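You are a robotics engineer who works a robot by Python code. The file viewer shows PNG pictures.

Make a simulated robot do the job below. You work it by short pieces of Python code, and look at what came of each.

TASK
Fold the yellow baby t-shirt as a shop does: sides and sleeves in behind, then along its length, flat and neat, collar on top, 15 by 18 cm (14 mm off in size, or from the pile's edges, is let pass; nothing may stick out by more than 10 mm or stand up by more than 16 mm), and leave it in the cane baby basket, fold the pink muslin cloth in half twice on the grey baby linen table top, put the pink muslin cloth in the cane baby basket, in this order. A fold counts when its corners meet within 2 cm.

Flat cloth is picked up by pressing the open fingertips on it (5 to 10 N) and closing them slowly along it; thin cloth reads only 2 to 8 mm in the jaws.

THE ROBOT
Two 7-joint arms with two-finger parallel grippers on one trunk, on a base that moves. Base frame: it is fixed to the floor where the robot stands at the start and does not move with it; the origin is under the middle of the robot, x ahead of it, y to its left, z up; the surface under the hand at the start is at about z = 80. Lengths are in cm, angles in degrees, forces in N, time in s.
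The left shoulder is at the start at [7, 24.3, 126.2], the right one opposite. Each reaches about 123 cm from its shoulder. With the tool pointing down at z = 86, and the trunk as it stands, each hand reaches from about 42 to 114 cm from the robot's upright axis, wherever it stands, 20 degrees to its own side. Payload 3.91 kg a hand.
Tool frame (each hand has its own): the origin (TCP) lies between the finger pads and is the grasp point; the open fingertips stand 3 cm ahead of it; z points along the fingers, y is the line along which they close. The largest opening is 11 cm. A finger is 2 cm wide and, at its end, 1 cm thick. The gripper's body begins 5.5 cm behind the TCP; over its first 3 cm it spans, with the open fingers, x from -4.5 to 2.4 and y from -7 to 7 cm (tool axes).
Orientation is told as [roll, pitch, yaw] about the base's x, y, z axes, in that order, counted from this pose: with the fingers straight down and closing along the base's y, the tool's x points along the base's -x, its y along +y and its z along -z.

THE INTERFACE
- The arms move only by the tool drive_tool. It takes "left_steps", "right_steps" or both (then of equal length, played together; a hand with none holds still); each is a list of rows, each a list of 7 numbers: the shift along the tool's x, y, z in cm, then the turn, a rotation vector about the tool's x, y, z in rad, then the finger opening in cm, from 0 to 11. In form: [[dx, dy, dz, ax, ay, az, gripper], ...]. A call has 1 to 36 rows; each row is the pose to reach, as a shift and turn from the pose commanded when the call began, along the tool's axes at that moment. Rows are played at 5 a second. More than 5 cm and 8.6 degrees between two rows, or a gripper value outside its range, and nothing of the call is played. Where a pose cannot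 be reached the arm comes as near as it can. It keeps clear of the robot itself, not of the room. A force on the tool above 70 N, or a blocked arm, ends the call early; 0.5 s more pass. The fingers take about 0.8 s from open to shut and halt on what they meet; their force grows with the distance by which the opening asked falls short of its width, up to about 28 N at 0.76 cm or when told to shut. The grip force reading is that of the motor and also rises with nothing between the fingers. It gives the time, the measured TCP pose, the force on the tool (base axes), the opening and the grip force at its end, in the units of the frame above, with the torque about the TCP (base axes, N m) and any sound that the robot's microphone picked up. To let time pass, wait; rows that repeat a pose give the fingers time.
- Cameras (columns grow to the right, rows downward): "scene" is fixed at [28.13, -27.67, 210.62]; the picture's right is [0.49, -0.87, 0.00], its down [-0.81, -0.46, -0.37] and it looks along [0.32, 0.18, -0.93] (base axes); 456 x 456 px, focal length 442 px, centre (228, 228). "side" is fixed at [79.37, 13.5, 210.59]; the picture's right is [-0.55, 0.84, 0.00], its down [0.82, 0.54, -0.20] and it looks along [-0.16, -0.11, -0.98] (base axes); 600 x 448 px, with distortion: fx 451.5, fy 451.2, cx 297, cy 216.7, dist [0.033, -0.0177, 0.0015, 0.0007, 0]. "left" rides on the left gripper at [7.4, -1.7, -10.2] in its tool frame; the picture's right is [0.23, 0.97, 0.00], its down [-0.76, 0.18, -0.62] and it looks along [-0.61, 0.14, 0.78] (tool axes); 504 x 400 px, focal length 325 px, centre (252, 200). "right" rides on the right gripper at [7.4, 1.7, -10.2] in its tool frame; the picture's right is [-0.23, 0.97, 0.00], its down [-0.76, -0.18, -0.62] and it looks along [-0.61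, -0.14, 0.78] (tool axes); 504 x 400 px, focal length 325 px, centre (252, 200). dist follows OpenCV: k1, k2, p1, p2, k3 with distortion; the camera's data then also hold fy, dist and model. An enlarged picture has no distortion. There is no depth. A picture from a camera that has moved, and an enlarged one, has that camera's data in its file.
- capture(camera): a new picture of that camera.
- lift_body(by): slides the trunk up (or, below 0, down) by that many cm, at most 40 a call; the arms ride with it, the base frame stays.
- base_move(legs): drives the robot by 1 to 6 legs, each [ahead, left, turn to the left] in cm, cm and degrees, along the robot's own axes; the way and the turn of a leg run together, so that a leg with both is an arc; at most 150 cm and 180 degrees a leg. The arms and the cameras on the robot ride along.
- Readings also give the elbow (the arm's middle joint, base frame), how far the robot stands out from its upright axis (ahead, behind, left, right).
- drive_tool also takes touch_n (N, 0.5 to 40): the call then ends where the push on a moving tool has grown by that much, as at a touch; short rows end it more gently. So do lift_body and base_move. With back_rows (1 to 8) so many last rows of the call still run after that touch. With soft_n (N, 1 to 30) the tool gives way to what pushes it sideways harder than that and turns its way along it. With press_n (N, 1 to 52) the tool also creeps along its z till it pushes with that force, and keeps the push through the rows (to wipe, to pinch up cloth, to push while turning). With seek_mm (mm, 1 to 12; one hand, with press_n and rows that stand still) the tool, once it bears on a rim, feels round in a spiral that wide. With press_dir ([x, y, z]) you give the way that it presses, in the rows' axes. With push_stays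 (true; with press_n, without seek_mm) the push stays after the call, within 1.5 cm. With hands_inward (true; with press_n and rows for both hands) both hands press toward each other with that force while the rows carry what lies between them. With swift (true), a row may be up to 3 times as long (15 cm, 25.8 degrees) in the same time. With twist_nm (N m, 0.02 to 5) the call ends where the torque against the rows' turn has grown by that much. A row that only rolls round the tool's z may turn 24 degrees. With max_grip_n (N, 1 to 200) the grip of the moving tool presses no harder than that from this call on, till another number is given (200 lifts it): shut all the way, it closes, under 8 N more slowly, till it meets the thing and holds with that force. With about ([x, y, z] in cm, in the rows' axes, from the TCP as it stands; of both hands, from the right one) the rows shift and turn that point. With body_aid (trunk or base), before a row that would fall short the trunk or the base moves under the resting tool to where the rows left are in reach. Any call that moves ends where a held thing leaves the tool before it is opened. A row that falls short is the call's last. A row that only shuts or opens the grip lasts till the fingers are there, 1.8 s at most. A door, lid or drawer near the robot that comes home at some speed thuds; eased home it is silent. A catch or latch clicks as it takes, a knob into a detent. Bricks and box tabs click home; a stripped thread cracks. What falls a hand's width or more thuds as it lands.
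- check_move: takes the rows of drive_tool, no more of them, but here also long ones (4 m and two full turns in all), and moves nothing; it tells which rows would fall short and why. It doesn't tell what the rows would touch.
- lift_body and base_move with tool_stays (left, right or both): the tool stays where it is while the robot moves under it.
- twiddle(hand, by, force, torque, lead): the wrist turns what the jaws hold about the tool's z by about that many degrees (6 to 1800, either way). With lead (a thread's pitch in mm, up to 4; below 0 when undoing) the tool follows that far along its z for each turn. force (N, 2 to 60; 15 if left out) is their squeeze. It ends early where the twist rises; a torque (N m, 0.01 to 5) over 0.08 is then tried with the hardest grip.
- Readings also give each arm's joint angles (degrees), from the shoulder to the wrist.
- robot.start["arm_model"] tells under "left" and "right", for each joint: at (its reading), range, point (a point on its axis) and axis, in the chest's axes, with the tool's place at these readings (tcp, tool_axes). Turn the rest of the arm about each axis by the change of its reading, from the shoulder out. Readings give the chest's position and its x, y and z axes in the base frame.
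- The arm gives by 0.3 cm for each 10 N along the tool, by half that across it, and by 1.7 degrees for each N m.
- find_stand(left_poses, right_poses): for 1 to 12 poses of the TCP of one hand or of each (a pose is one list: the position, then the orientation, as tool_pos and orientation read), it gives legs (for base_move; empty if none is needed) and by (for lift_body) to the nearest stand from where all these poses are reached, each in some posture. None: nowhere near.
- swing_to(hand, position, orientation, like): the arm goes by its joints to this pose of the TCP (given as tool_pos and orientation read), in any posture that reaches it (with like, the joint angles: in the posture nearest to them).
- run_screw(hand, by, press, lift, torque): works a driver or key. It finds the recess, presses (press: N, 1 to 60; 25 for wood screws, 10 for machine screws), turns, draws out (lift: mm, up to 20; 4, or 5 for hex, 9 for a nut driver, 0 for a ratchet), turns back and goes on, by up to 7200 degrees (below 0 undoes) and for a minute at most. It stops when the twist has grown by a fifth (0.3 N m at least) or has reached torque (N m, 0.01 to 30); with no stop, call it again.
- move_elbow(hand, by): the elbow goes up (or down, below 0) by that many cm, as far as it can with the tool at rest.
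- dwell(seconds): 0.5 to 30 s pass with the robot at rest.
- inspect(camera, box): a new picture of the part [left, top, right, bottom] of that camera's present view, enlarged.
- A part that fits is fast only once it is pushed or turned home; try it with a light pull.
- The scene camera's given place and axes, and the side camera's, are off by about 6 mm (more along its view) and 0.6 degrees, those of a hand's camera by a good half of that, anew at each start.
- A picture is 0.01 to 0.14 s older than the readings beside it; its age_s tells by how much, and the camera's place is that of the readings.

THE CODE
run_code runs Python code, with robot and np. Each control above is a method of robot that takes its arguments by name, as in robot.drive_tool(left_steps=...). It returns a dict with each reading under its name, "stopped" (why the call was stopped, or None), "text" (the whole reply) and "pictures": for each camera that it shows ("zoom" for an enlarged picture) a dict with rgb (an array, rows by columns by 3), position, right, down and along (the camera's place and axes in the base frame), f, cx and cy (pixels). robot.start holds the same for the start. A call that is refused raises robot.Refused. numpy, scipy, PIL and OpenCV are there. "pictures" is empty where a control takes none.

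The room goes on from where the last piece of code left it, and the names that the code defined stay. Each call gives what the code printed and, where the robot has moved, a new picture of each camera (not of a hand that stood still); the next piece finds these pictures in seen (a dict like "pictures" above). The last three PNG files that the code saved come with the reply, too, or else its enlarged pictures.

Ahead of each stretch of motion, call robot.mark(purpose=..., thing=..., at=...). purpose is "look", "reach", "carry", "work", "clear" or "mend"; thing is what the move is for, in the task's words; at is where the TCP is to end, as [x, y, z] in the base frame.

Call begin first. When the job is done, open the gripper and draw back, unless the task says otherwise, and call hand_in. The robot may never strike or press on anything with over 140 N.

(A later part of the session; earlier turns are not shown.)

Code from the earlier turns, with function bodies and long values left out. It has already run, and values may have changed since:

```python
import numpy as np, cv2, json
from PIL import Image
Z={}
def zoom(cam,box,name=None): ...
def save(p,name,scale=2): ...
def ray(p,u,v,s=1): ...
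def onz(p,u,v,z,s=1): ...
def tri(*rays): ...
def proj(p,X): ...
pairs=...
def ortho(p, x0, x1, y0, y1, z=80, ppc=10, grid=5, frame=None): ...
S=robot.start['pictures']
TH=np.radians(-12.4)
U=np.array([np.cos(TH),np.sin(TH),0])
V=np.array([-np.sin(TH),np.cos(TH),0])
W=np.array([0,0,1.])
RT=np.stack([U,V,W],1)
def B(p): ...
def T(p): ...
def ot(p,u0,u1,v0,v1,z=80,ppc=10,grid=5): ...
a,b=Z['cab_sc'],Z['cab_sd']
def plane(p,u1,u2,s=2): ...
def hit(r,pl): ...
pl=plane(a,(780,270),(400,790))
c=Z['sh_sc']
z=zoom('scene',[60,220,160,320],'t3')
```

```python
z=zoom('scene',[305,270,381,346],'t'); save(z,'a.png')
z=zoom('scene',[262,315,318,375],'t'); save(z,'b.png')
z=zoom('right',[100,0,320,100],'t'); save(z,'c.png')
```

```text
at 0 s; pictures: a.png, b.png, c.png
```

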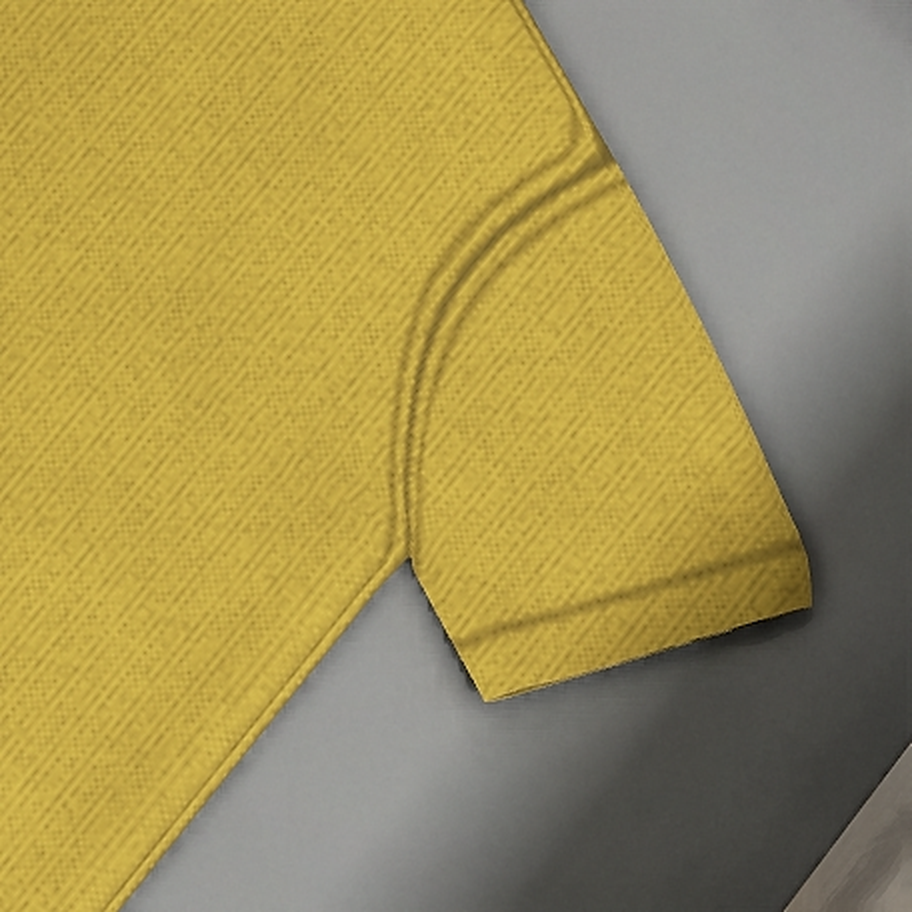

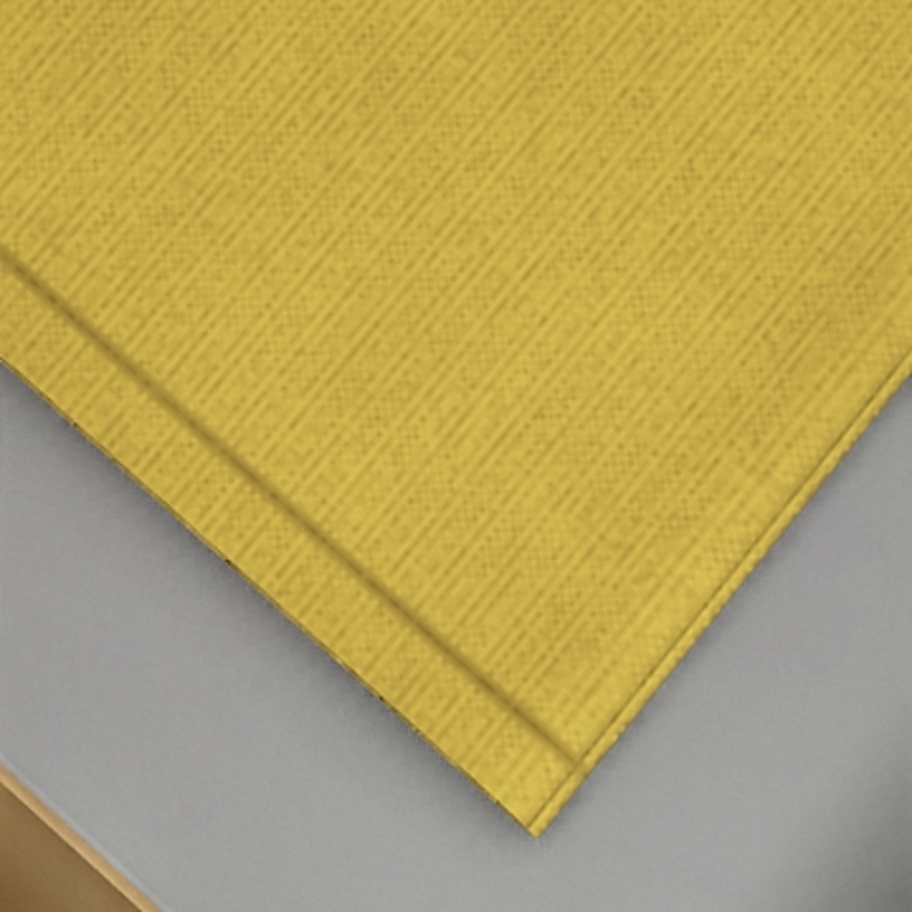

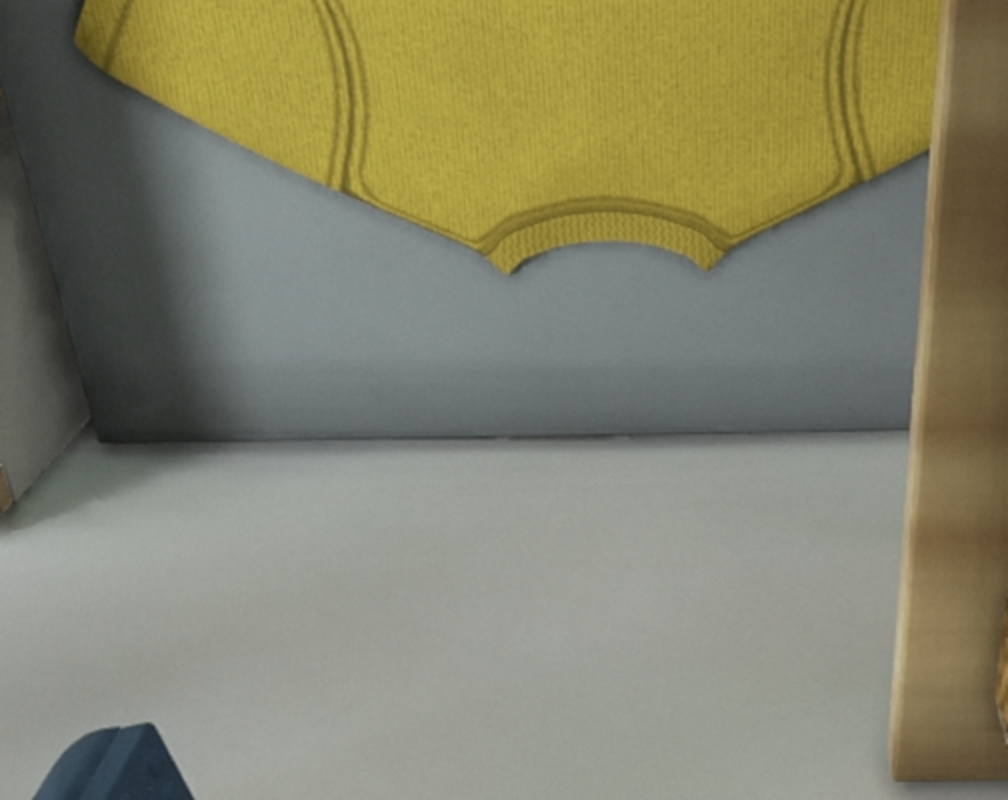

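```python
z1=zoom('scene',[220,295,270,345]); z2=zoom('scene',[255,325,305,375])
i1=ot(z1,50.5,56,-17,-1,ppc=70,z=80.2,grid=1e3); i2=ot(z2,50.5,56,-31,-15,ppc=70,z=80.2,grid=1e3)
Image.fromarray(np.vstack([i1,i2])).save('a.png')
Image.fromarray(ot(Z['pk_sc'],44,80,8,45,ppc=28,z=80)).save('b.png')
from scipy.spatial.transform import Rotation as Rot, Slerp
AM=robot.start['arm_model']
R0=np.diag([-1.,1,-1])
def ori2R(o): return Rot.from_euler('xyz',o,degrees=True).as_matrix()@R0
def R2ori(R): return Rot.from_matrix(R@R0).as_euler('xyz',degrees=True)
def fk(hand,q):
    m=AM[hand]; R=np.eye(3); t=np.zeros(3); pts=[]; axs=[]
    for i in range(7):
        p=R@np.array(m['point'][i])+t; a=R@np.array(m['axis'][i]); a/=np.linalg.norm(a)
        pts.append(p); axs.append(a)
        Ri=Rot.from_rotvec(a*np.radians(q[i]-m['at'][i])).as_matrix()
        R=Ri@R; t=Ri@(t-p)+p
    return np.array(pts),np.array(axs),R@np.array(m['tcp'])+t,R@np.array(m['tool_axes']).T
st=robot.start
for h in ('left','right'):
    pts,axs,tcp,Rt=fk(h,st[h+'_joint angles']); C=np.array(st['chest axes']).T; c=np.array(st['chest position'])
    print(h,C@tcp+c,C@pts[3]+c,C@pts[5]+c,R2ori(C@Rt))
print(robot.check_move(right_steps=[[0,0,20,0,0,0,5]]))
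```

```text
left [43.57 24.26 73.18] [-1.74 35.95 74.04] [43.43 24.3  92.18] [-0.11 -0.4   0.08]
right [ 71.55 -27.35 141.64] [ 43.61 -62.39 138.27] [ 71.47 -27.32 160.63] [-0.08 -0.24 -0.04]
{'stopped': None, 'text': 'every row is in reach', 'every row is in reach': '', 'pictures': {}}
at 0 s; pictures: scene, side, a.png, b.png
```

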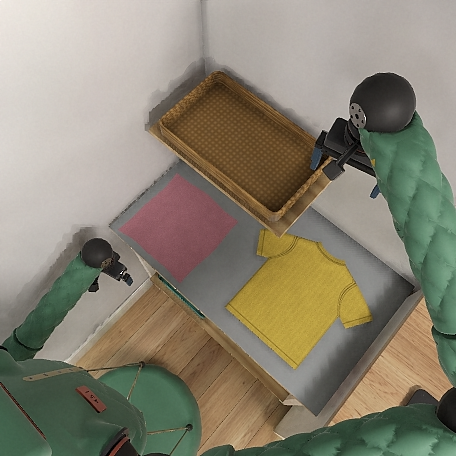

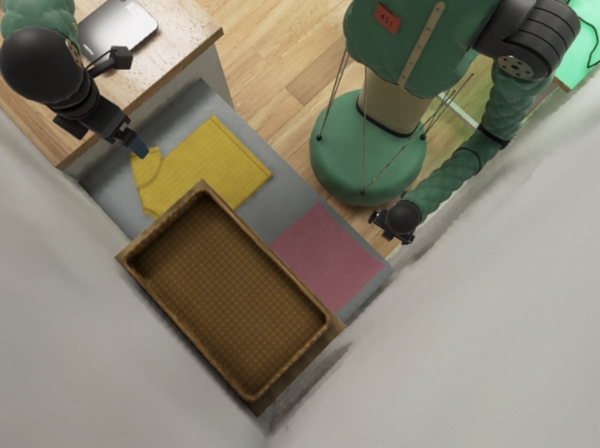

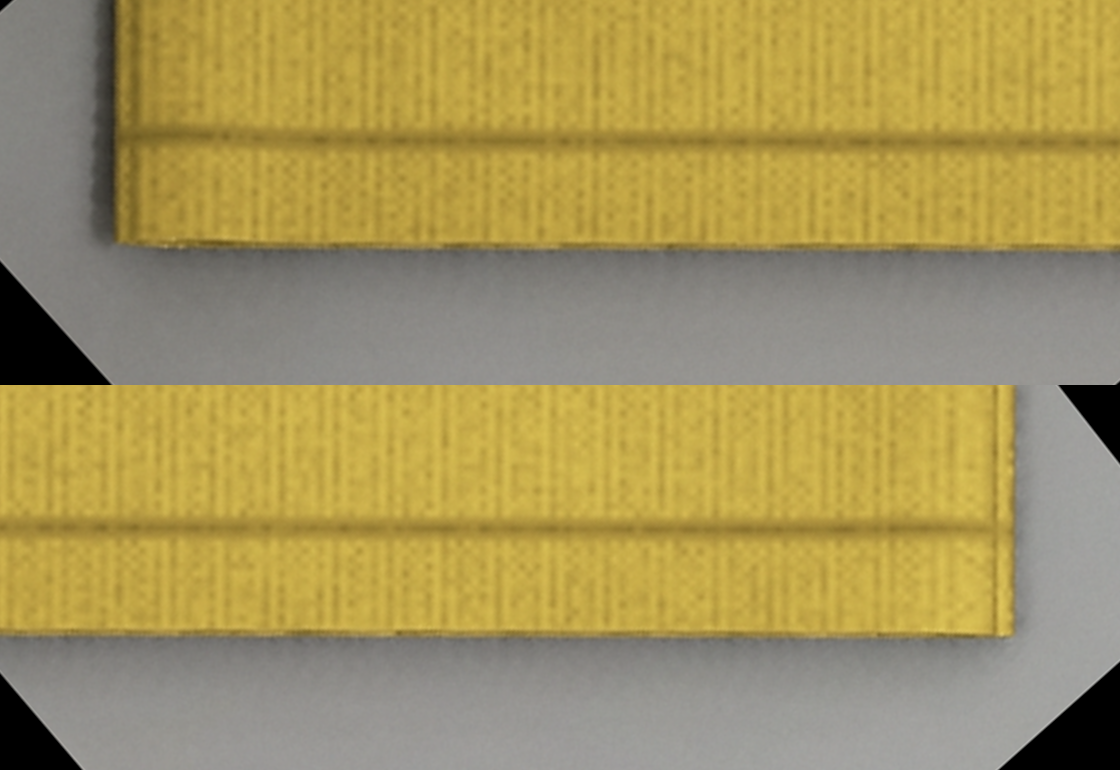

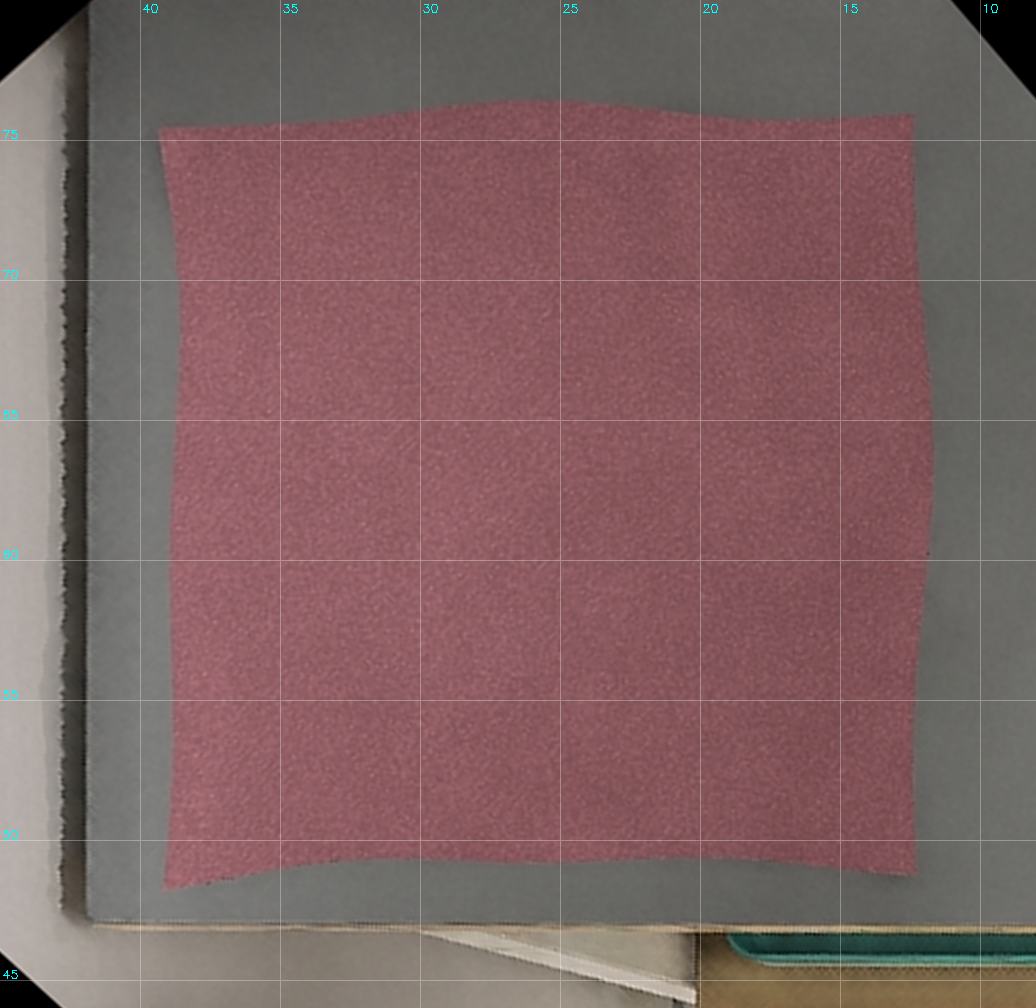

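```python
src = r'''
import numpy as np
from scipy.spatial.transform import Rotation as Rot, Slerp
def Rx(a): return Rot.from_euler('x',a,degrees=True).as_matrix()
def Ry(a): return Rot.from_euler('y',a,degrees=True).as_matrix()
def Rz(a): return Rot.from_euler('z',a,degrees=True).as_matrix()
def TR(yaw=0,back=0,left=0):
    """tool rotation in table axes: yaw about the vertical, back = wrist leans to the camera side, left = wrist then leans to +v"""
    return Rx(-left)@Rz(yaw)@Ry(-back)@R0
STATE={}
def upd(r):
    global LAST
    for k,v in r.items():
        if k not in('pictures','text'): STATE[k]=v
    LAST=r; return r
def cur(h):
    R=RT.T@ori2R(STATE[h+'_orientation']); p=T(STATE[h+'_tool_pos'])
    return p+3*R[:,2],R
def chest():
    return T(STATE['chest position']), RT.T@np.array(STATE['chest axes']).T
def ik(h,tip,R,q0,ch=None,it=60):
    c,C=ch or chest(); pt=C.T@(tip-3*R[:,2]-c); Rt=C.T@R; q=np.array(q0,float); rng=np.array(AM[h]['range'])
    for i in range(it):
        pts,axs,tcp,Rc=fk(h,q)
        e=np.r_[pt-tcp,30*Rot.from_matrix(Rt@Rc.T).as_rotvec()]
        if np.linalg.norm(e)<0.02: break
        J=np.vstack([np.cross(axs,tcp-pts).T,30*axs.T])
        free=np.ones(7,bool)
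        for k in range(3):
            Jf=J*free; dq=np.degrees(Jf.T@np.linalg.solve(Jf@Jf.T+1.0*np.eye(6),e))
            bad=((q+dq<rng[:,0])|(q+dq>rng[:,1]))&free&((q<=rng[:,0]+1e-6)|(q>=rng[:,1]-1e-6))
            if not bad.any(): break
            free&=~bad
        dq*=min(1,8/np.abs(dq).max()); q=np.clip(q+dq,rng[:,0],rng[:,1])
    return q,np.linalg.norm(e)
BOX={'shelf':([69.5,-5.8,108.5],[97,41,111.2]),'rimF':([71,-3,111],[73,38,115.8]),'rimB':([93,-3,111],[95,38,115.8]),'rimR':([71,-3,111],[95,-1,115.8]),'rimL':([71,36,111],[95,38,115.8]),
 'table':([46.7,-42,74],[97,43,80]),'cab':([33,-150,0],[97,-42.7,91]),'cabstuff':([35,-150,90],[97,-50,96]),'wallL':([-100,43,0],[120,60,260]),'wallB':([96.2,-150,0],[120,60,260])}
def hand_spheres(h,tip,R,w=4):
    tcp=tip-3*R[:,2]; s=[]
    hw=max(5.6,w/2+1.5)
    for x in(-3.5,1.4):
        for y in(-hw+1,0,hw-1):
            for z in(-6.5,-9,-12): s.append(([x,y,z],1.0))
    s+=[([7.6,-1.7 if h=='left' else 1.7,-10.8],2.6),([5,0,-13.5],1.5),([-5,0,-13],2.3),([0,0,-14],4.4),([0,0,-19],4.8)]
    return [(tcp+R@np.array(p),r) for p,r in s]
def arm_spheres(h,q,ch=None):
    c,C=ch or chest(); pts=fk(h,q)[0]@C.T+c; s=[]
    for t in np.linspace(0,1,12): s.append((pts[5]+(pts[3]-pts[5])*t,4.5+2*t))
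    for t in np.linspace(0,1,9): s.append((pts[3]+(pts[1]-pts[3])*t,7+1*t))
    return s,pts[3]
def clear(sph):
    P=np.array([p for p,r in sph]); r=np.array([r for p,r in sph]); out={}
    for k,(lo,hi) in BOX.items():
        d=np.maximum(np.array(lo)-P,P-np.array(hi)); dd=np.where((d<0).all(1),d.max(1),np.linalg.norm(np.maximum(d,0),axis=1))
        out[k]=float((dd-r).min())
    return out
def sim(paths,q0=None,ch=None,show=True,every=1):
    """paths: {hand:[(tip,R,w),...]}; least clearances on the way with a guessed elbow"""
    q={h:np.array((q0 or {}).get(h,STATE[h+'_joint angles']),float) for h in('left','right')}
    n=len(next(iter(paths.values()))); worst={}; el={}
    for i in range(0,n):
        sp={}
        for h in('left','right'):
            if h in paths:
                tip,R,w=paths[h][i]; q[h],e=ik(h,np.array(tip),R,q[h],ch)
                if e>0.3: worst[h+' ik']=min(worst.get(h+' ik',(0,0)),(-round(e,1),i))
            else:
                c,C=ch or chest(); _,_,t,R=fk(h,q[h]); R=C@R; tip=C@t+c+3*R[:,2]; w=STATE[h+'_gripper_width']
            a,el[h]=arm_spheres(h,q[h],ch); hs=hand_spheres(h,np.array(tip),R,w); sp[h]=a+hs
            if h in paths:
                for nm,s in(('arm',a[1:]),('hand',hs)):
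                    for k,d in clear(s).items():
                        kk=h+' '+nm+' '+k; worst[kk]=min(worst.get(kk,(99,0)),(round(d,1),i))
        A=np.array([p for p,r in sp['left']]); Bq=np.array([p for p,r in sp['right']])
        d=np.linalg.norm(A[:,None]-Bq[None],axis=2)-np.array([r for p,r in sp['left']])[:,None]-np.array([r for p,r in sp['right']])[None]
        worst['arms']=min(worst.get('arms',(99,0)),(round(float(d.min()),1),i))
    if show:
        print({k:v for k,v in worst.items() if v[0]<6}); print(' elbows',el,'\n q',{h:q[h].round(0) for h in q})
    return q
def spline(keys,n,ease=True):
    """keys: [(t,tip,R,w)], t 0..1; n smooth samples, the start left out"""
    from scipy.interpolate import PchipInterpolator as PC
    t=np.array([k[0] for k in keys],float); s=np.arange(1,n+1)/n
    if ease: s=0.5*s+0.5*(1-np.cos(np.pi*s))/2
    P=PC(t,np.array([k[1] for k in keys],float))(s); Wd=PC(t,[k[3] for k in keys])(s)
    Rb=keys[0][2]; rv=PC(t,np.array([Rot.from_matrix(k[2]@Rb.T).as_rotvec() for k in keys]))(s)
    return [(P[i],Rot.from_rotvec(rv[i]).as_matrix()@Rb,float(Wd[i])) for i in range(n)]
CMD={}
def rows(h,path,frm=None):
    tip0,Ra=frm or CMD.get(h) or cur(h); p0=tip0-3*Ra[:,2]; out=[]
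    for tip,R,w in path:
        out.append([float(x) for x in np.r_[Ra.T@(np.array(tip)-3*R[:,2]-p0),Rot.from_matrix(Ra.T@R).as_rotvec(),np.clip(w,0,11)]])
    return out
def steps(h,path):
    ps=[cur(h)+(0,)]+list(path)
    return round(max(np.linalg.norm((b[0]-3*b[1][:,2])-(a[0]-3*a[1][:,2])) for a,b in zip(ps,ps[1:])),1), round(max(np.degrees(Rot.from_matrix(a[1].T@b[1]).magnitude()) for a,b in zip(ps,ps[1:])),1)
def check(paths):
    print({h:steps(h,p) for h,p in paths.items()}, robot.check_move(**{h+'_steps':rows(h,p) for h,p in paths.items()})['text'])
def report():
    print('t',STATE['clock'],'stopped',STATE.get('stopped'))
    for h in('left','right'):
        tip,R=cur(h); print(' ',h,'tip',tip,'z',R[:,2],'y',R[:,1],'F',T(STATE[h+'_wrist_force']),'w',STATE[h+'_gripper_width'],'gf',STATE[h+'_gripper_force'],'elbow',T(STATE[h+'_elbow']),'q',STATE[h+'_joint angles'])
    print('  chest',T(STATE['chest position']),{k:v for k,v in LAST.items() if 'sound' in k or 'heard' in k})
def go(paths,quiet=False,**kw):
    r=upd(robot.drive_tool(**{h+'_steps':rows(h,p) for h,p in paths.items()},**kw))
    for h,p in paths.items():
        CMD.pop(h,None)
        if not r['stopped'] and 'press_n' not in kw and np.linalg.norm(cur(h)[0]-p[-1][0])<0.5: CMD[h]=(np.array(p[-1][0],float),p[-1][1])
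    if not quiet: report()
    return r
def mark(purpose,thing,tip,R=None):
    p=np.array(tip,float)-3*(R[:,2] if R is not None else np.array([0,0,-1.]))
    robot.mark(purpose=purpose,thing=thing,at=[round(float(x),1) for x in B(p)])
'''
exec(src)
upd(robot.start); report()
print(TR(0,30,0)[:,2],TR(0,0,30)[:,2])
z=zoom('side',[400,0,600,150]); save(z,'a.png')
print(T(onz(S['side'],560,88,75)),T(onz(S['side'],440,95,0)),T(onz(S['side'],478,125,0)))
```

```text
t 0.0 stopped None
  left tip [37.78 33.07 69.86] z [ 0.  0. -1.] y [-0.21  0.98  0.  ] F [0. 0. 0.] w 11.02 gf 0.0 elbow [-9.49 34.77 74.1 ] q [-13.5, 13.0, -7.2, 131.2, 12.0, -115.0, 15.5]
  right tip [ 76.67 -11.36 138.13] z [-0.  0. -1.] y [-0.21  0.98  0.  ] F [0. 0. 0.] w 11.02 gf 0.0 elbow [ 55.98 -51.58 138.3 ] q [106.7, 48.5, -74.4, 99.2, -73.4, 115.3, -124.0]
  chest [  0.82  -0.02 126.17] {}
[ 0.5   0.   -0.87] [ 0.   -0.5  -0.87]
[-34.2   39.52  75.  ] [-49.28   5.53   0.  ] [-50.76  29.32   0.  ]
at 0 s; pictures: a.png
```

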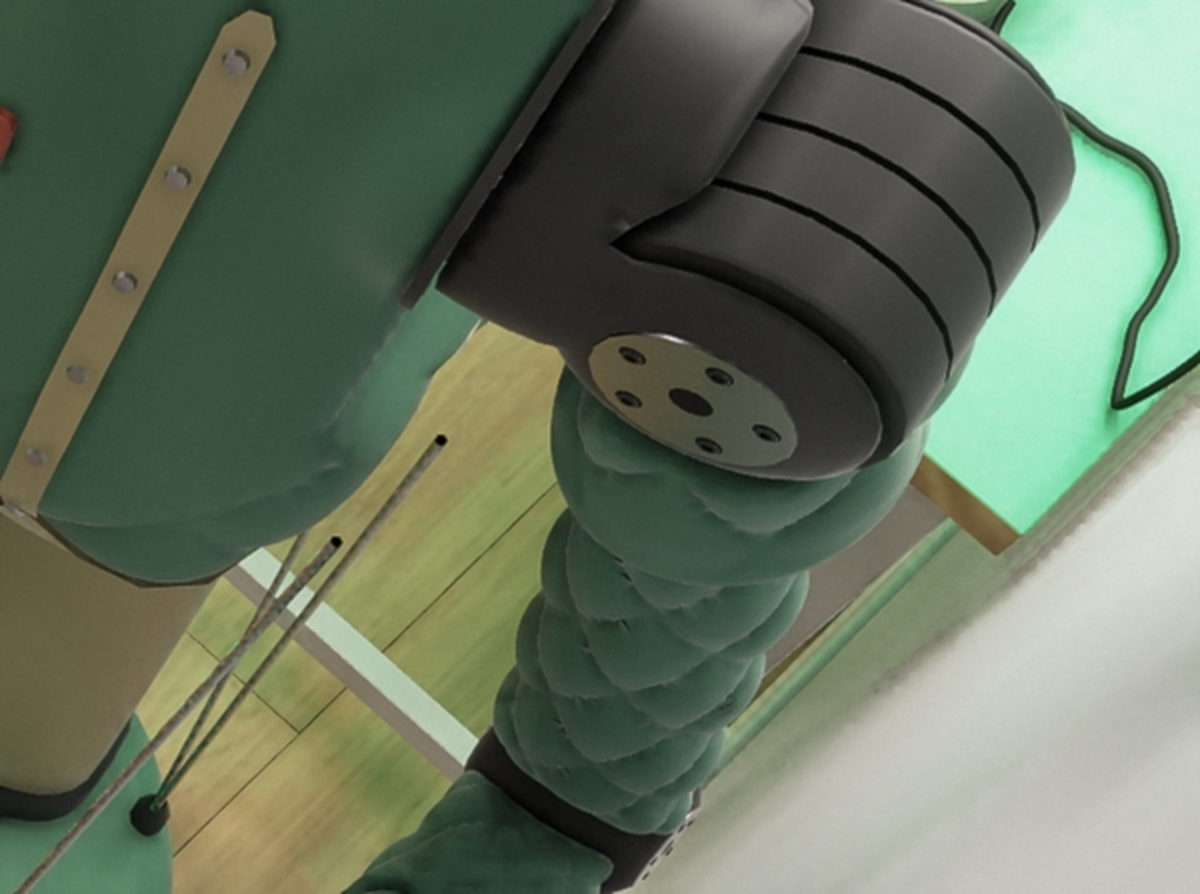

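```python
BOX['desk']=([-100,-60,0],[-33,45,80])
for dz in (12,18):
    ch=(np.array([1.1,-14,126.2+dz]),np.eye(3))
    print('== dz',dz)
    L0=np.array([44.3,10.3,69.9+dz]); R0_=np.array([72.8,-41.3,138.1+dz])
    pl=spline([(0,L0,TR(),11),(0.3,[48,0,90],TR(),8),(0.8,[55,-27,87],TR(),3),(1,[55,-28.2,80],TR(),3)],24)
    pr=spline([(0,R0_,TR(),11),(0.8,[78,-36,92],TR(),3),(1,[78.3,-36.2,80],TR(),3)],24)
    q=sim({'left':pl,'right':pr},ch=ch)
    pl=spline([(0,[55,-26.7,80],TR(),0),(.5,[55,-24,83],TR(0,0,18),0),(1,[55,-21.3,81.3],TR(0,0,35),0)],16)
    pr=spline([(0,[78.3,-34.7,80],TR(),0),(.5,[78.3,-24,90],TR(0,0,8),0),(1,[78.3,-13.3,81.3],TR(0,0,15),0)],16)
    q=sim({'left':pl,'right':pr},q0=q,ch=ch)
    pl=spline([(0,[55,-21.3,81.3],TR(0,0,35),3),(.4,[60,-5,88],TR(0,20,10),3),(.85,[77,3.5,84],TR(0,38,0),3),(1,[78.3,3.8,80],TR(0,38,0),3)],20)
    pr=spline([(0,[78.3,-13.3,81.3],TR(0,0,15),3),(.4,[70,-20,90],TR(0,10,0),3),(.85,[55,-5,85],TR(0,30,0),3),(1,[55,-4,80],TR(0,30,0),3)],20)
    q=sim({'left':pl,'right':pr},q0=q,ch=ch)
    pl=spline([(0,[78.3,2.4,80],TR(0,38,0),0),(.5,[78.3,-8.2,90],TR(0,30,-8),0),(1,[78.3,-18.9,81.3],TR(0,15,-20),0)],16)
    pr=spline([(0,[55,-5.5,80],TR(0,30,0),0),(.5,[55,-8.2,83],TR(0,30,-18),0),(1,[55,-10.9,81.3],TR(0,30,-35),0)],16)
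    q=sim({'left':pl,'right':pr},q0=q,ch=ch)
```

```text
== dz 12
{'left arm wallL': (-2.6, 6), 'right hand cab': (0.9, 23)}
 elbows {'left': array([34.12, 16.08, 91.5 ]), 'right': array([ 46.82, -70.52, 120.37])} 
 q {'left': array([  28.,   10.,  -62.,  102.,   30., -106.,   67.]), 'right': array([  66.,   41.,  -94.,   88., -109.,   70., -128.])}
{'left hand table': (5.4, 15), 'right arm shelf': (2.5, 15), 'right hand shelf': (0.3, 13), 'right hand rimF': (5.5, 13), 'right hand rimR': (4.0, 13), 'right hand cab': (3.3, 0)}
 elbows {'left': array([22.97, 28.56, 89.64]), 'right': array([ 56.64, -49.6 , 119.09])} 
 q {'left': array([ 15.,  22., -46., 112.,  49., -77.,  52.]), 'right': array([  69.,   16.,  -99.,   79., -113.,   86., -112.])}
{'left arm wallL': (-4.4, 11), 'left hand shelf': (4.5, 12), 'left hand table': (3.6, 19), 'right arm shelf': (3.4, 0), 'right hand shelf': (1.1, 0), 'right hand rimF': (5.9, 0), 'right hand rimR': (4.8, 0), 'arms': (3.1, 11)}
 elbows {'left': array([28.72, 38.56, 97.17]), 'right': array([ 51.58, -52.16, 110.44])} 
 q {'left': array([ 24.,  34., -48., 103.,  12., -68.,  52.]), 'right': array([  59.,   19., -107.,  113., -158.,   87.,  -74.])}
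{'left arm shelf': (0.4, 7), 'left arm rimF': (3.4, 6), 'left arm rimR': (3.4, 6), 'left arm wallL': (-1.2, 0), 'left hand shelf': (-1.3, 5), 'left hand rimF': (2.1, 5), 'left hand rimR': (2.1, 5), 'left hand table': (5.0, 0), 'right arm cab': (-1.0, 12), 'right arm cabstuff': (-2.4, 11), 'right hand table': (3.8, 15), 'arms': (4.5, 15), 'right ik': (np.float64(-1.7), 10)}
 elbows {'left': array([43.17, 14.17, 97.8 ]), 'right': array([  5.84, -52.37,  86.09])} 
 q {'left': array([  39.,    7.,  -59.,   82.,   13., -104.,   49.]), 'right': array([  -5.,   17.,  -34.,  121., -164.,   62., -131.])}
== dz 18
{'left arm wallL': (5.7, 6), 'right hand cab': (0.9, 23)}
 elbows {'left': array([25.2 , 11.04, 93.11]), 'right': array([ 46.87, -68.69, 123.52])} 
 q {'left': array([  16.,    4.,  -52.,   97.,   16., -104.,   54.]), 'right': array([  62.,   38.,  -95.,   83., -110.,   66., -130.])}
{'left hand table': (5.4, 15), 'right arm shelf': (2.2, 15), 'right hand shelf': (0.3, 13), 'right hand rimF': (5.5, 13), 'right hand rimR': (4.0, 13), 'right hand cab': (3.3, 0)}
 elbows {'left': array([15.07, 20.52, 91.58]), 'right': array([ 55.67, -47.84, 121.91])} 
 q {'left': array([  5.,  13., -34., 106.,  41., -81.,  38.]), 'right': array([  65.,   14., -100.,   73., -115.,   82., -113.])}
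{'left arm wallL': (3.0, 11), 'left hand shelf': (4.5, 12), 'left hand table': (3.6, 19), 'right arm shelf': (3.1, 0), 'right hand shelf': (1.1, 0), 'right hand rimF': (5.9, 0), 'right hand rimR': (4.8, 0), 'arms': (3.1, 11)}
 elbows {'left': array([22.92, 31.3 , 96.74]), 'right': array([ 49.4 , -51.76, 113.07])} 
 q {'left': array([ 14.,  25., -36.,  97.,   5., -64.,  40.]), 'right': array([  54.,   18., -107.,  108., -162.,   83.,  -75.])}
{'left arm shelf': (1.2, 7), 'left arm rimF': (4.1, 6), 'left arm rimR': (4.1, 6), 'left hand shelf': (-1.3, 5), 'left hand rimF': (2.1, 5), 'left hand rimR': (2.1, 5), 'left hand table': (5.0, 0), 'right arm cab': (2.1, 11), 'right arm cabstuff': (-0.4, 10), 'right hand table': (3.8, 15), 'arms': (2.2, 15), 'right ik': (np.float64(-3.0), 10)}
 elbows {'left': array([37.01,  8.95, 98.95]), 'right': array([ -1.01, -42.91,  91.  ])} 
 q {'left': array([ 30.,   1., -48.,  76.,  -2., -99.,  40.]), 'right': array([ -13.,    7.,  -24.,  115., -163.,   59., -148.])}
at 0 s; pictures: none, as the robot has not moved
```

```python
mark('reach','yellow baby t-shirt',[44.3,7.3,87.9])
upd(robot.lift_body(by=18))
x,y,hd=STATE['robot x, y, heading']
d=B([0,-17,0])[:2]-np.array([x,y]); turn=-12.4-hd
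leg=Rz(-(hd+turn/2))[:2,:2]@d
print(leg,turn)
upd(robot.base_move(legs=[[float(leg[0]),float(leg[1]),float(turn)]])); report(); print(STATE['robot x, y, heading'],STATE['trunk travel left (down, up)'])
```

```text
[ -1.54 -16.71] -12.3
t 5.1 stopped None
  left tip [44.19  7.3  87.9 ] z [-0.  0. -1.] y [-0.  1.  0.] F [0.1  0.02 0.1 ] w 11.02 gf 0.2 elbow [-1.66 19.19 92.  ] q [-13.6, 13.1, -7.3, 131.3, 12.0, -115.1, 15.5]
  right tip [ 72.78 -44.43 156.09] z [-0.  0. -1.] y [-0.  1.  0.] F [-0.05 -0.22 -0.1 ] w 11.02 gf 0.1 elbow [ 44.02 -79.19 156.3 ] q [106.8, 48.5, -74.4, 99.2, -73.2, 115.2, -123.9]
  chest [  1.14 -17.29 144.14] {}
[-3.31, -16.51, -11.9] [-88.7, 5.3]
at 5 s; pictures: scene, right, left, side
```

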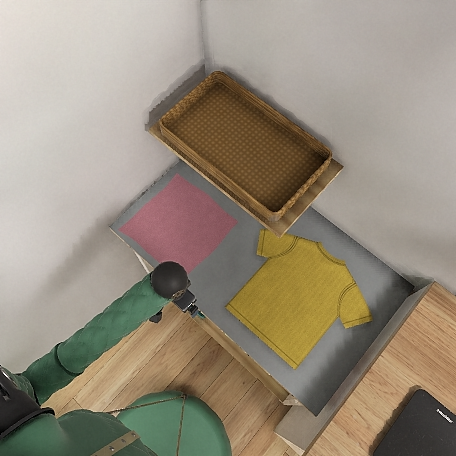

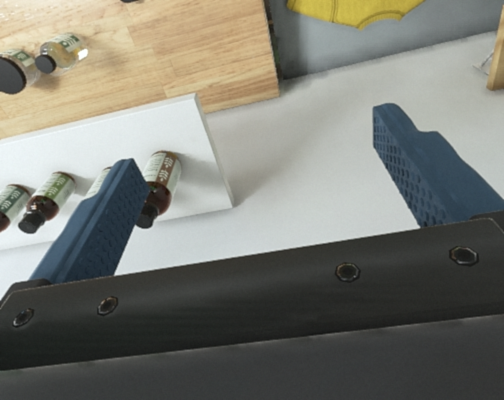

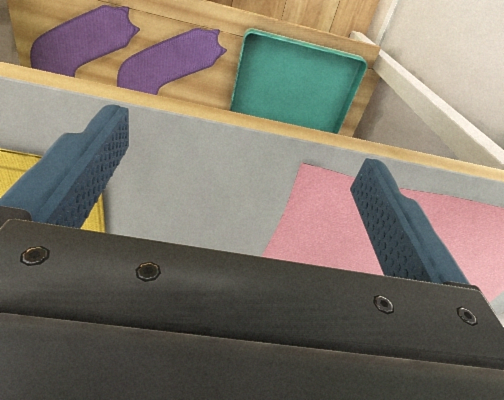

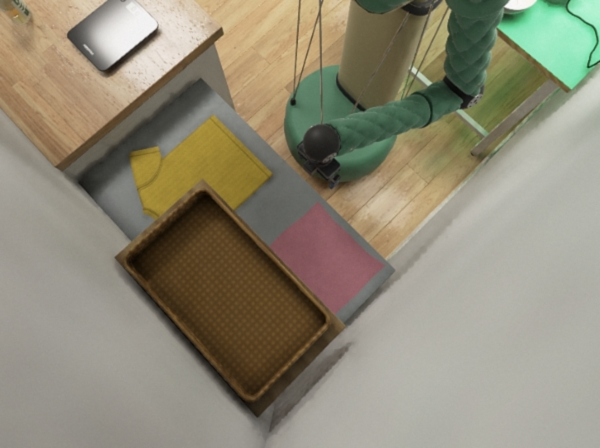

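```python
p=seen['right']; S1=dict(seen)
X=hit(ray(p,233,206),(B([96.3,0,0]),U)); print('wall shelf back corner',T(X)); print('front',T(onz(p,196,93,X[2])))
print('bottles on cab',T(onz(p,75,45,90.5)),T(onz(p,20,60,90.5)), T(onz(seen['side'],22,15,90.5)))
print('scale',[T(onz(seen['side'],*q,92)) for q in[(105,70),(157,30),(68,32)]])
def ik_elbow(h,tip,R,want,seed,ch=None):
    from scipy.optimize import least_squares
    c,C=ch or chest(); pt=C.T@(np.array(tip)-3*R[:,2]-c); Rt=C.T@R; rng=np.array(AM[h]['range'])
    def f(q):
        pts,axs,tcp,Rc=fk(h,q)
        return np.r_[pt-tcp,30*Rot.from_matrix(Rt@Rc.T).as_rotvec(),0.01*(C@pts[3]+c-want)]
    r=least_squares(f,np.clip(seed,rng[:,0]+.1,rng[:,1]-.1),bounds=(rng[:,0],rng[:,1]))
    return r.x,C@fk(h,r.x)[0][3]+c,np.linalg.norm(r.fun[:6])
def simq(h,q0,q1,n=20):
    c,C=chest(); worst={}
    tips=[]
    for t in np.linspace(0,1,n):
        q=np.array(q0)*(1-t)+np.array(q1)*t; _,_,tc,R=fk(h,q); R=C@R; tip=C@tc+c+3*R[:,2]; tips.append(tip)
        for k,d in clear(arm_spheres(h,q)[0]+hand_spheres(h,tip,R,11)).items(): worst[k]=min(worst.get(k,99),round(d,1))
    tips=np.array(tips); d=tips[-1]-tips[0]; d/=np.linalg.norm(d)
    print({k:v for k,v in worst.items() if v<15},'dev',np.linalg.norm(np.cross(tips-tips[0],d),axis=1).max().round(1)); print(tips[::3])
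BOX['wshelf']=([80,-150,T(X)[2]-3],[97,T(X)[1]+1,T(X)[2]+15])
for tip in ([68,-34,102],[74,-35,98]):
  for want in ([35,-62,108],[30,-55,100]):
    q,e,err=ik_elbow('right',tip,TR(),np.array(want),[40,25,-50,85,50,-80,40]); print(tip,q,e,err)
    simq('right',STATE['right_joint angles'],q)
```

```text
wall shelf back corner [ 96.3  -52.94 129.86]
front [ 77.93 -52.66 129.86]
bottles on cab [ 73.93 -85.28  90.5 ] [ 73.93 -99.36  90.5 ] [ 73.55 -86.92  90.5 ]
scale [array([ 67.48, -55.39,  92.  ]), array([ 48.6 , -54.69,  92.  ]), array([ 67.46, -71.97,  92.  ])]
[68, -34, 102] [  31.83   30.59  -37.33  112.17   47.   -115.     48.29] [ 35.14 -66.78 105.18] 0.0003601819625292126
{'cab': 7.2, 'cabstuff': 2.2, 'wallB': 7.3, 'wshelf': 7.8} dev 29.8
[[ 71.91 -44.19 156.69]
 [ 72.35 -25.72 153.73]
 [ 74.7  -16.04 158.99]
 [ 84.08 -17.29 159.99]
 [ 93.47 -23.82 146.94]
 [ 91.26 -29.24 124.03]
 [ 74.98 -32.68 105.34]]
[68, -34, 102] [  31.83   30.59  -37.33  112.17   46.99 -115.     48.28] [ 35.14 -66.78 105.17] 0.0030389112834031057
{'cab': 7.2, 'cabstuff': 2.2, 'wallB': 7.3, 'wshelf': 7.8} dev 29.8
[[ 71.91 -44.19 156.69]
 [ 72.35 -25.72 153.73]
 [ 74.7  -16.04 158.99]
 [ 84.08 -17.29 159.99]
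 [ 93.47 -23.82 146.94]
 [ 91.26 -29.24 124.03]
 [ 74.98 -32.68 105.34]]
[74, -35, 98] [  32.77   27.7   -36.4   102.25   42.85 -110.98   41.08] [ 36.45 -64.38 104.64] 0.00012126433696200822
{'cab': 6.6, 'cabstuff': 1.6, 'wallB': 3.2, 'wshelf': 5.5} dev 30.9
[[ 71.91 -44.19 156.69]
 [ 73.57 -26.11 154.11]
 [ 77.35 -16.65 159.31]
 [ 87.85 -18.33 160.11]
 [ 98.24 -25.7  146.64]
 [ 96.98 -31.66 122.56]
 [ 81.1  -34.28 101.99]]
[74, -35, 98] [  29.24   22.78  -29.7   102.25   36.14 -115.     35.79] [ 34.97 -60.43 101.6 ] 0.0019730745706763946
{'cab': 3.6, 'cabstuff': -1.4, 'wallB': 3.3, 'wshelf': 6.2} dev 31.4
[[ 71.91 -44.19 156.69]
 [ 73.78 -25.24 154.48]
 [ 77.42 -15.48 160.34]
 [ 87.89 -17.65 161.74]
 [ 98.49 -25.76 148.25]
 [ 97.37 -32.05 123.54]
 [ 81.26 -34.43 102.2 ]]
at 5 s; pictures: none, as the robot has not moved
```

```python
L0,RL=cur('left'); R0_,RR=cur('right')
pl=spline([(0,L0,RL,11),(0.5,[51,-11,89],TR(),6.5),(0.85,[54.6,-26,86.5],TR(),3.4),(1,[55,-27.9,84.5],TR(),3.2)],22)
pr=spline([(0,R0_,RR,11),(0.35,[73,-37,130],TR(),8),(0.85,[77.5,-35,94],TR(),3.4),(1,[78.2,-35.3,85.5],TR(),3.2)],22)
P={'left':pl,'right':pr}
sim(P); check(P)
```

```text
{'right hand cab': (3.9, 21)}
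 elbows {'left': array([23.85,  8.77, 92.66]), 'right': array([ 48.53, -71.35, 125.59])} 
 q {'left': array([  15.,    4.,  -47.,  104.,   15., -110.,   51.]), 'right': array([  66.,   38.,  -95.,   88., -109.,   70., -125.])}
{'left': (np.float64(3.0), np.float64(0.0)), 'right': (np.float64(4.4), np.float64(0.0))} every row is in reach
at 5 s; pictures: scene, side
```

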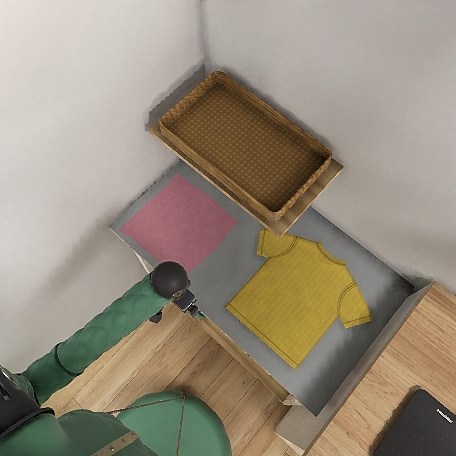

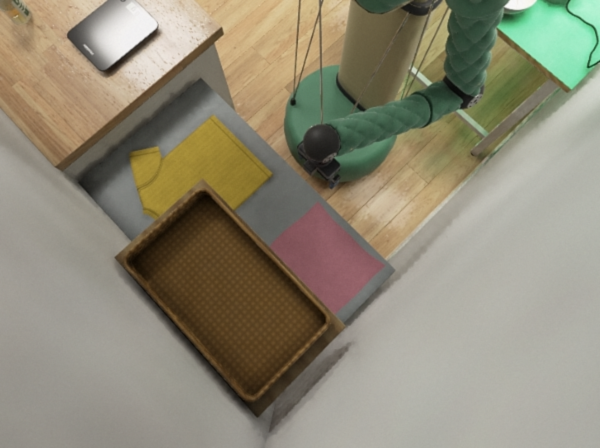

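```python
mark('reach','yellow baby t-shirt',pr[-1][0])
go(P)
```

```text
t 10.8 stopped None
  left tip [ 54.96 -27.76  84.68] z [-0. -0. -1.] y [-0.  1. -0.] F [ 0.08  0.12 -0.1 ] w 3.2 gf 0.0 elbow [22.96  8.73 92.3 ] q [14.2, 4.2, -46.7, 105.2, 13.9, -111.1, 50.5]
  right tip [ 78.11 -35.24  85.64] z [ 0.   -0.01 -1.  ] y [-0.    1.   -0.01] F [-0.02  0.1  -0.4 ] w 3.2 gf 0.2 elbow [ 50.6  -70.89 130.9 ] q [74.2, 37.3, -106.7, 90.2, -104.8, 64.4, -121.6]
  chest [  1.48 -17.2  144.11] {}
at 11 s; pictures: scene, right, left, side
```

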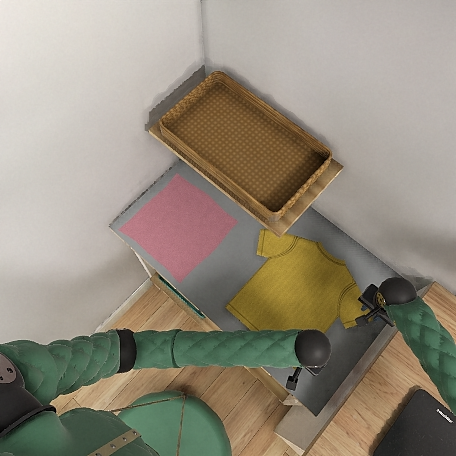

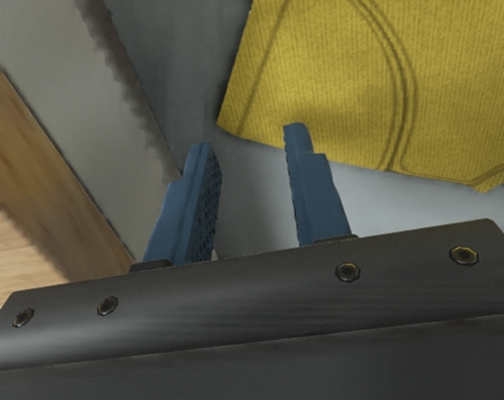

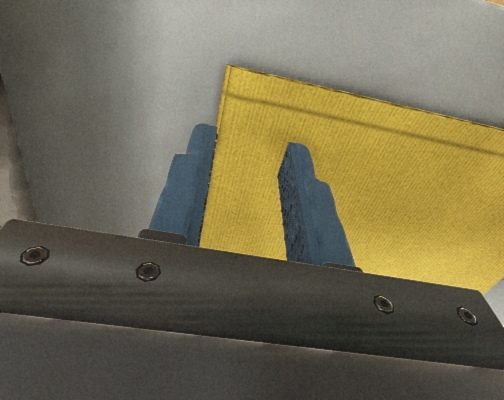

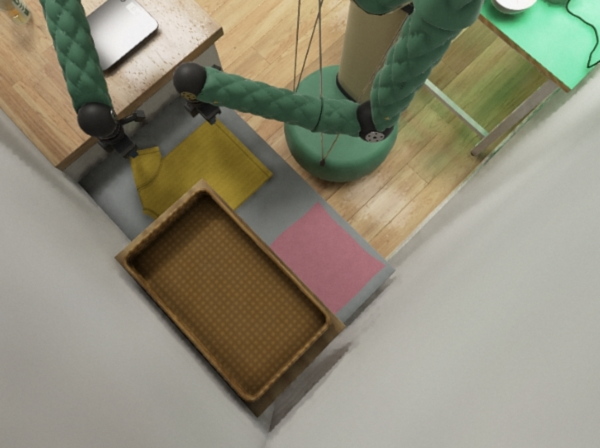

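```python
def toolpts(h,pts):
    tip,R=cur(h); return B((tip-3*R[:,2])+np.array(pts)@R.T)
ims=[]
for h in('left','right'):
    z=zoom(h,[170,60,350,200]); w=STATE[h+'_gripper_width']
    im=np.array(Image.fromarray(z['rgb']).resize((1008,800),Image.LANCZOS))
    for sy in(1,-1):
        for pt in [(1,sy*w/2,3),(-1,sy*w/2,3),(1,sy*(w/2+1),3),(1,sy*w/2,0),(-1,sy*w/2,0)]:
            u,v=proj(z,toolpts(h,[pt]))[0]*2; cv2.circle(im,(int(u),int(v)),3,(255,0,0),-1)
    ims.append(im)
Image.fromarray(ims[0]).save('a.png'); Image.fromarray(ims[1]).save('b.png')
Image.fromarray(np.hstack([ot(seen['left'],46,66,-36,-16,ppc=30,z=80.2,grid=2),ot(seen['right'],68,88,-42,-22,ppc=30,z=80.2,grid=2)])).save('c.png')
```

```text
at 11 s; pictures: a.png, b.png, c.png
```

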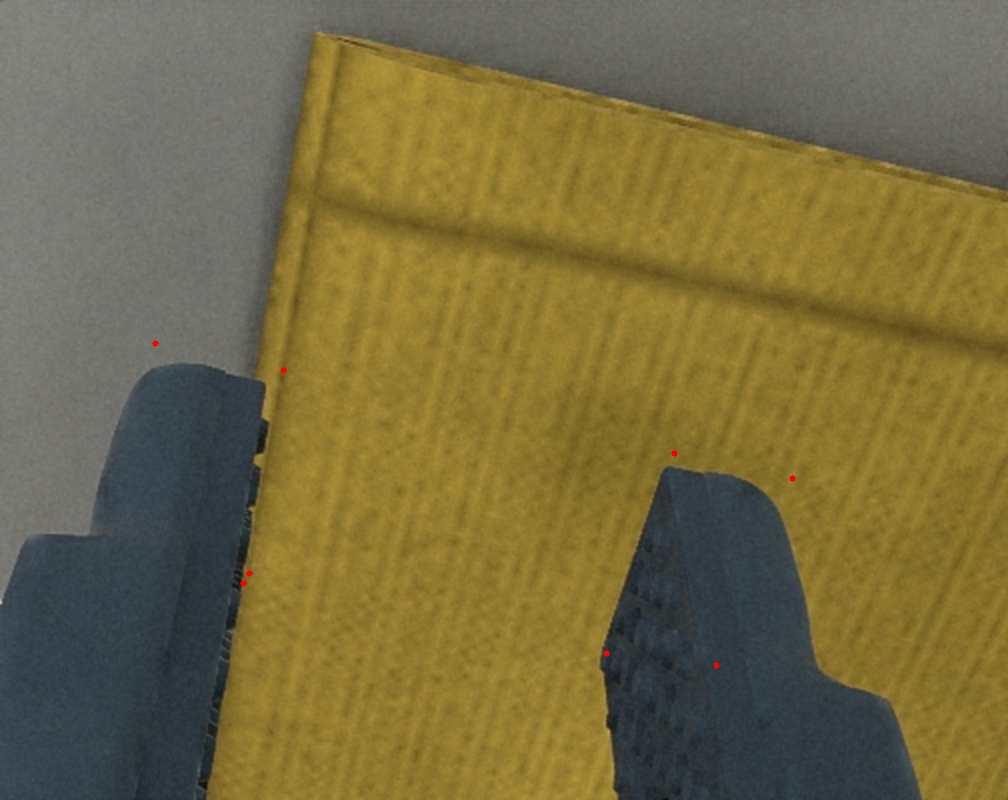

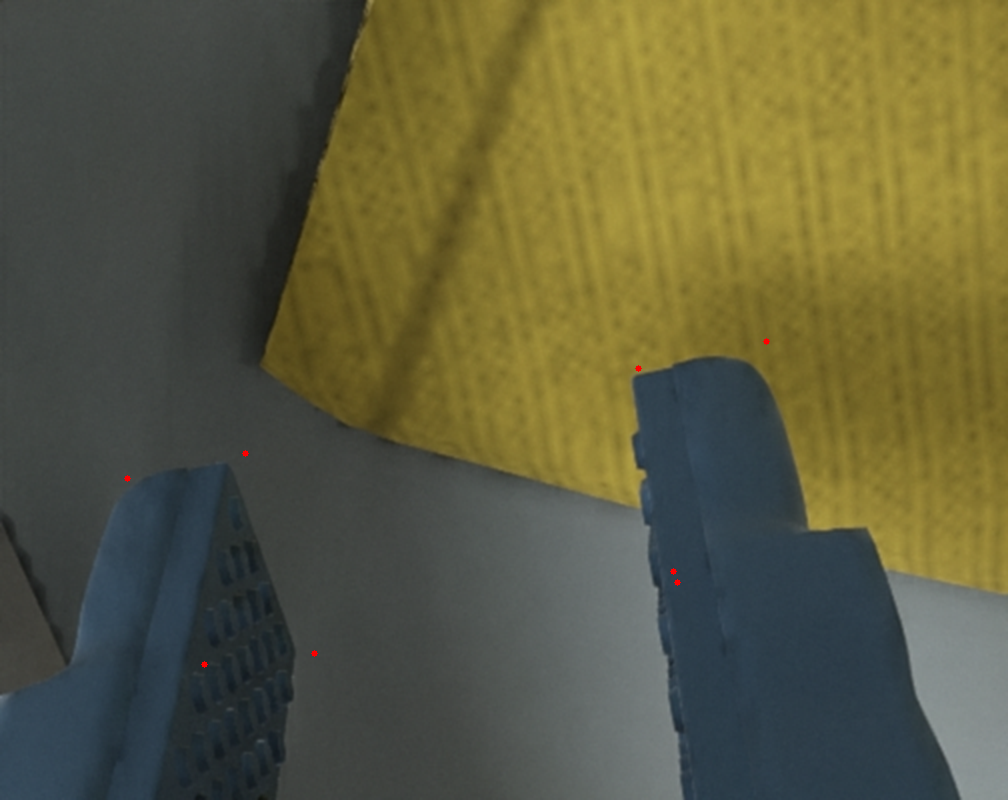

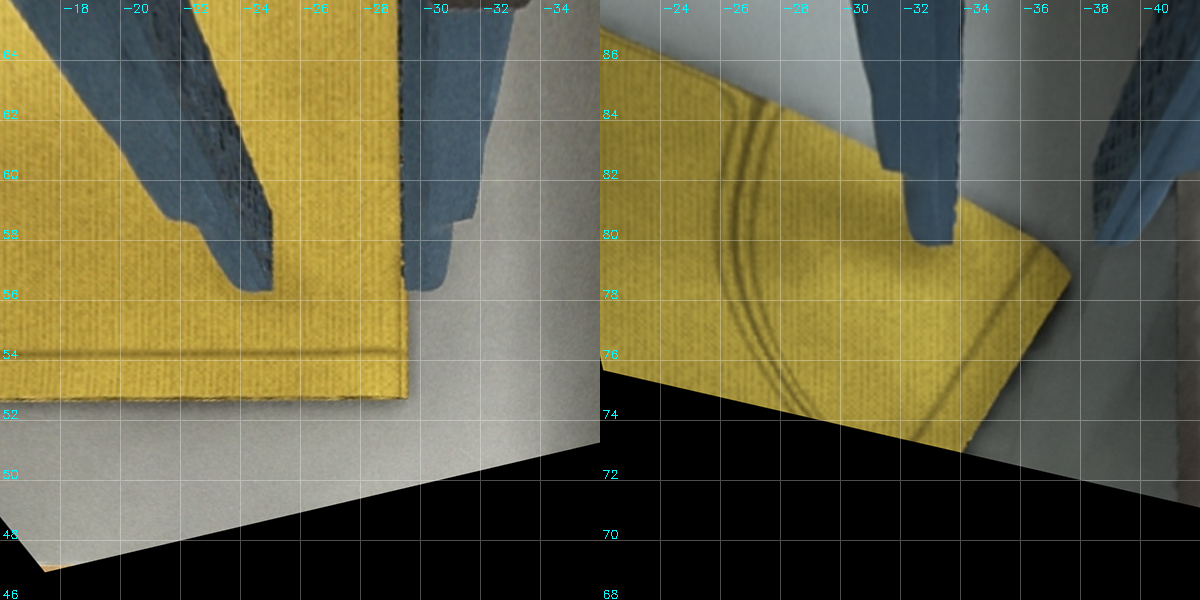

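```python
def line(h,tip,R=None,w=None,n=5):
    t0,Ra=CMD.get(h) or cur(h); w0=WG.get(h,STATE[h+'_gripper_width'])
    return spline([(0,t0,Ra,w0),(1,tip,Ra if R is None else R,w0 if w is None else w)],n)
WG={'left':3.2,'right':3.2}
mark('reach','yellow baby t-shirt',[78.5,-35.4,80])
go({'left':line('left',[54.8,-27.85,80.6],n=5),'right':line('right',[78.5,-35.4,80.6],n=5)})
def pinch_path(h,shift,w0,still=5,step=0.45,hold=2):
    t0,R=CMD.get(h) or cur(h); n=int(np.ceil(w0/step-1e-6)); p=[(t0,R,w0)]*still
    for i in range(1,n+1): p.append((t0+np.array(shift)*i/n,R,w0*(1-i/n)))
    return p+[p[-1]]*hold
go({h:pinch_path(h,[0,1.4,0],3.2,step=0.4) for h in('left','right')},press_n=7)
print(LAST['text'][:300])
```

```text
t 12.3 stopped None
  left tip [ 54.69 -27.66  80.75] z [-0. -0. -1.] y [-0.  1. -0.] F [0.2  0.04 0.1 ] w 3.2 gf 0.1 elbow [22.14  9.67 92.1 ] q [13.4, 5.2, -47.7, 102.2, 13.7, -106.7, 50.5]
  right tip [ 78.36 -35.25  80.76] z [ 0.   -0.01 -1.  ] y [-0.01  1.   -0.01] F [-0.34  0.13 -0.1 ] w 3.2 gf 0.0 elbow [ 50.77 -69.32 128.2 ] q [71.1, 35.3, -107.2, 85.8, -105.9, 61.6, -123.0]
  chest [  1.49 -17.19 144.1 ] {}
t 15.6 stopped None
  left tip [ 54.76 -26.39  80.23] z [ 0.  0. -1.] y [-0.  1.  0.] F [-0.27 -1.08  8.3 ] w 0.36 gf 27.9 elbow [21.73 10.61 92.  ] q [12.9, 6.2, -47.2, 102.6, 13.8, -105.9, 49.8]
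  right tip [ 78.54 -33.94  80.25] z [ 0.  0. -1.] y [-0.  1.  0.] F [-0.23 -1.28  6.  ] w 0.4 gf 18.9 elbow [ 51.16 -68.31 127.6 ] q [70.5, 34.1, -106.9, 84.7, -105.9, 61.2, -122.6]
  chest [  1.35 -17.17 144.1 ] {}
clock: 15.6
left_tool_pos: [47.81, -37.53, 83.23]
left_orientation: [0.0, -0.2, -12.3]
left_wrist_force: [-0.5, -1.0, 8.3]
left_mean force: [0.06, -1.08, 7.0]
left_torque: [0.03, 0.03, -0.01]
left_gripper_width: 0.36
left_gripper_force: 27.9
left_joint angles: [12.9, 6.2, -47.2, 102.6, 13.8, -105.9,
at 16 s; pictures: scene, right, left, side
```

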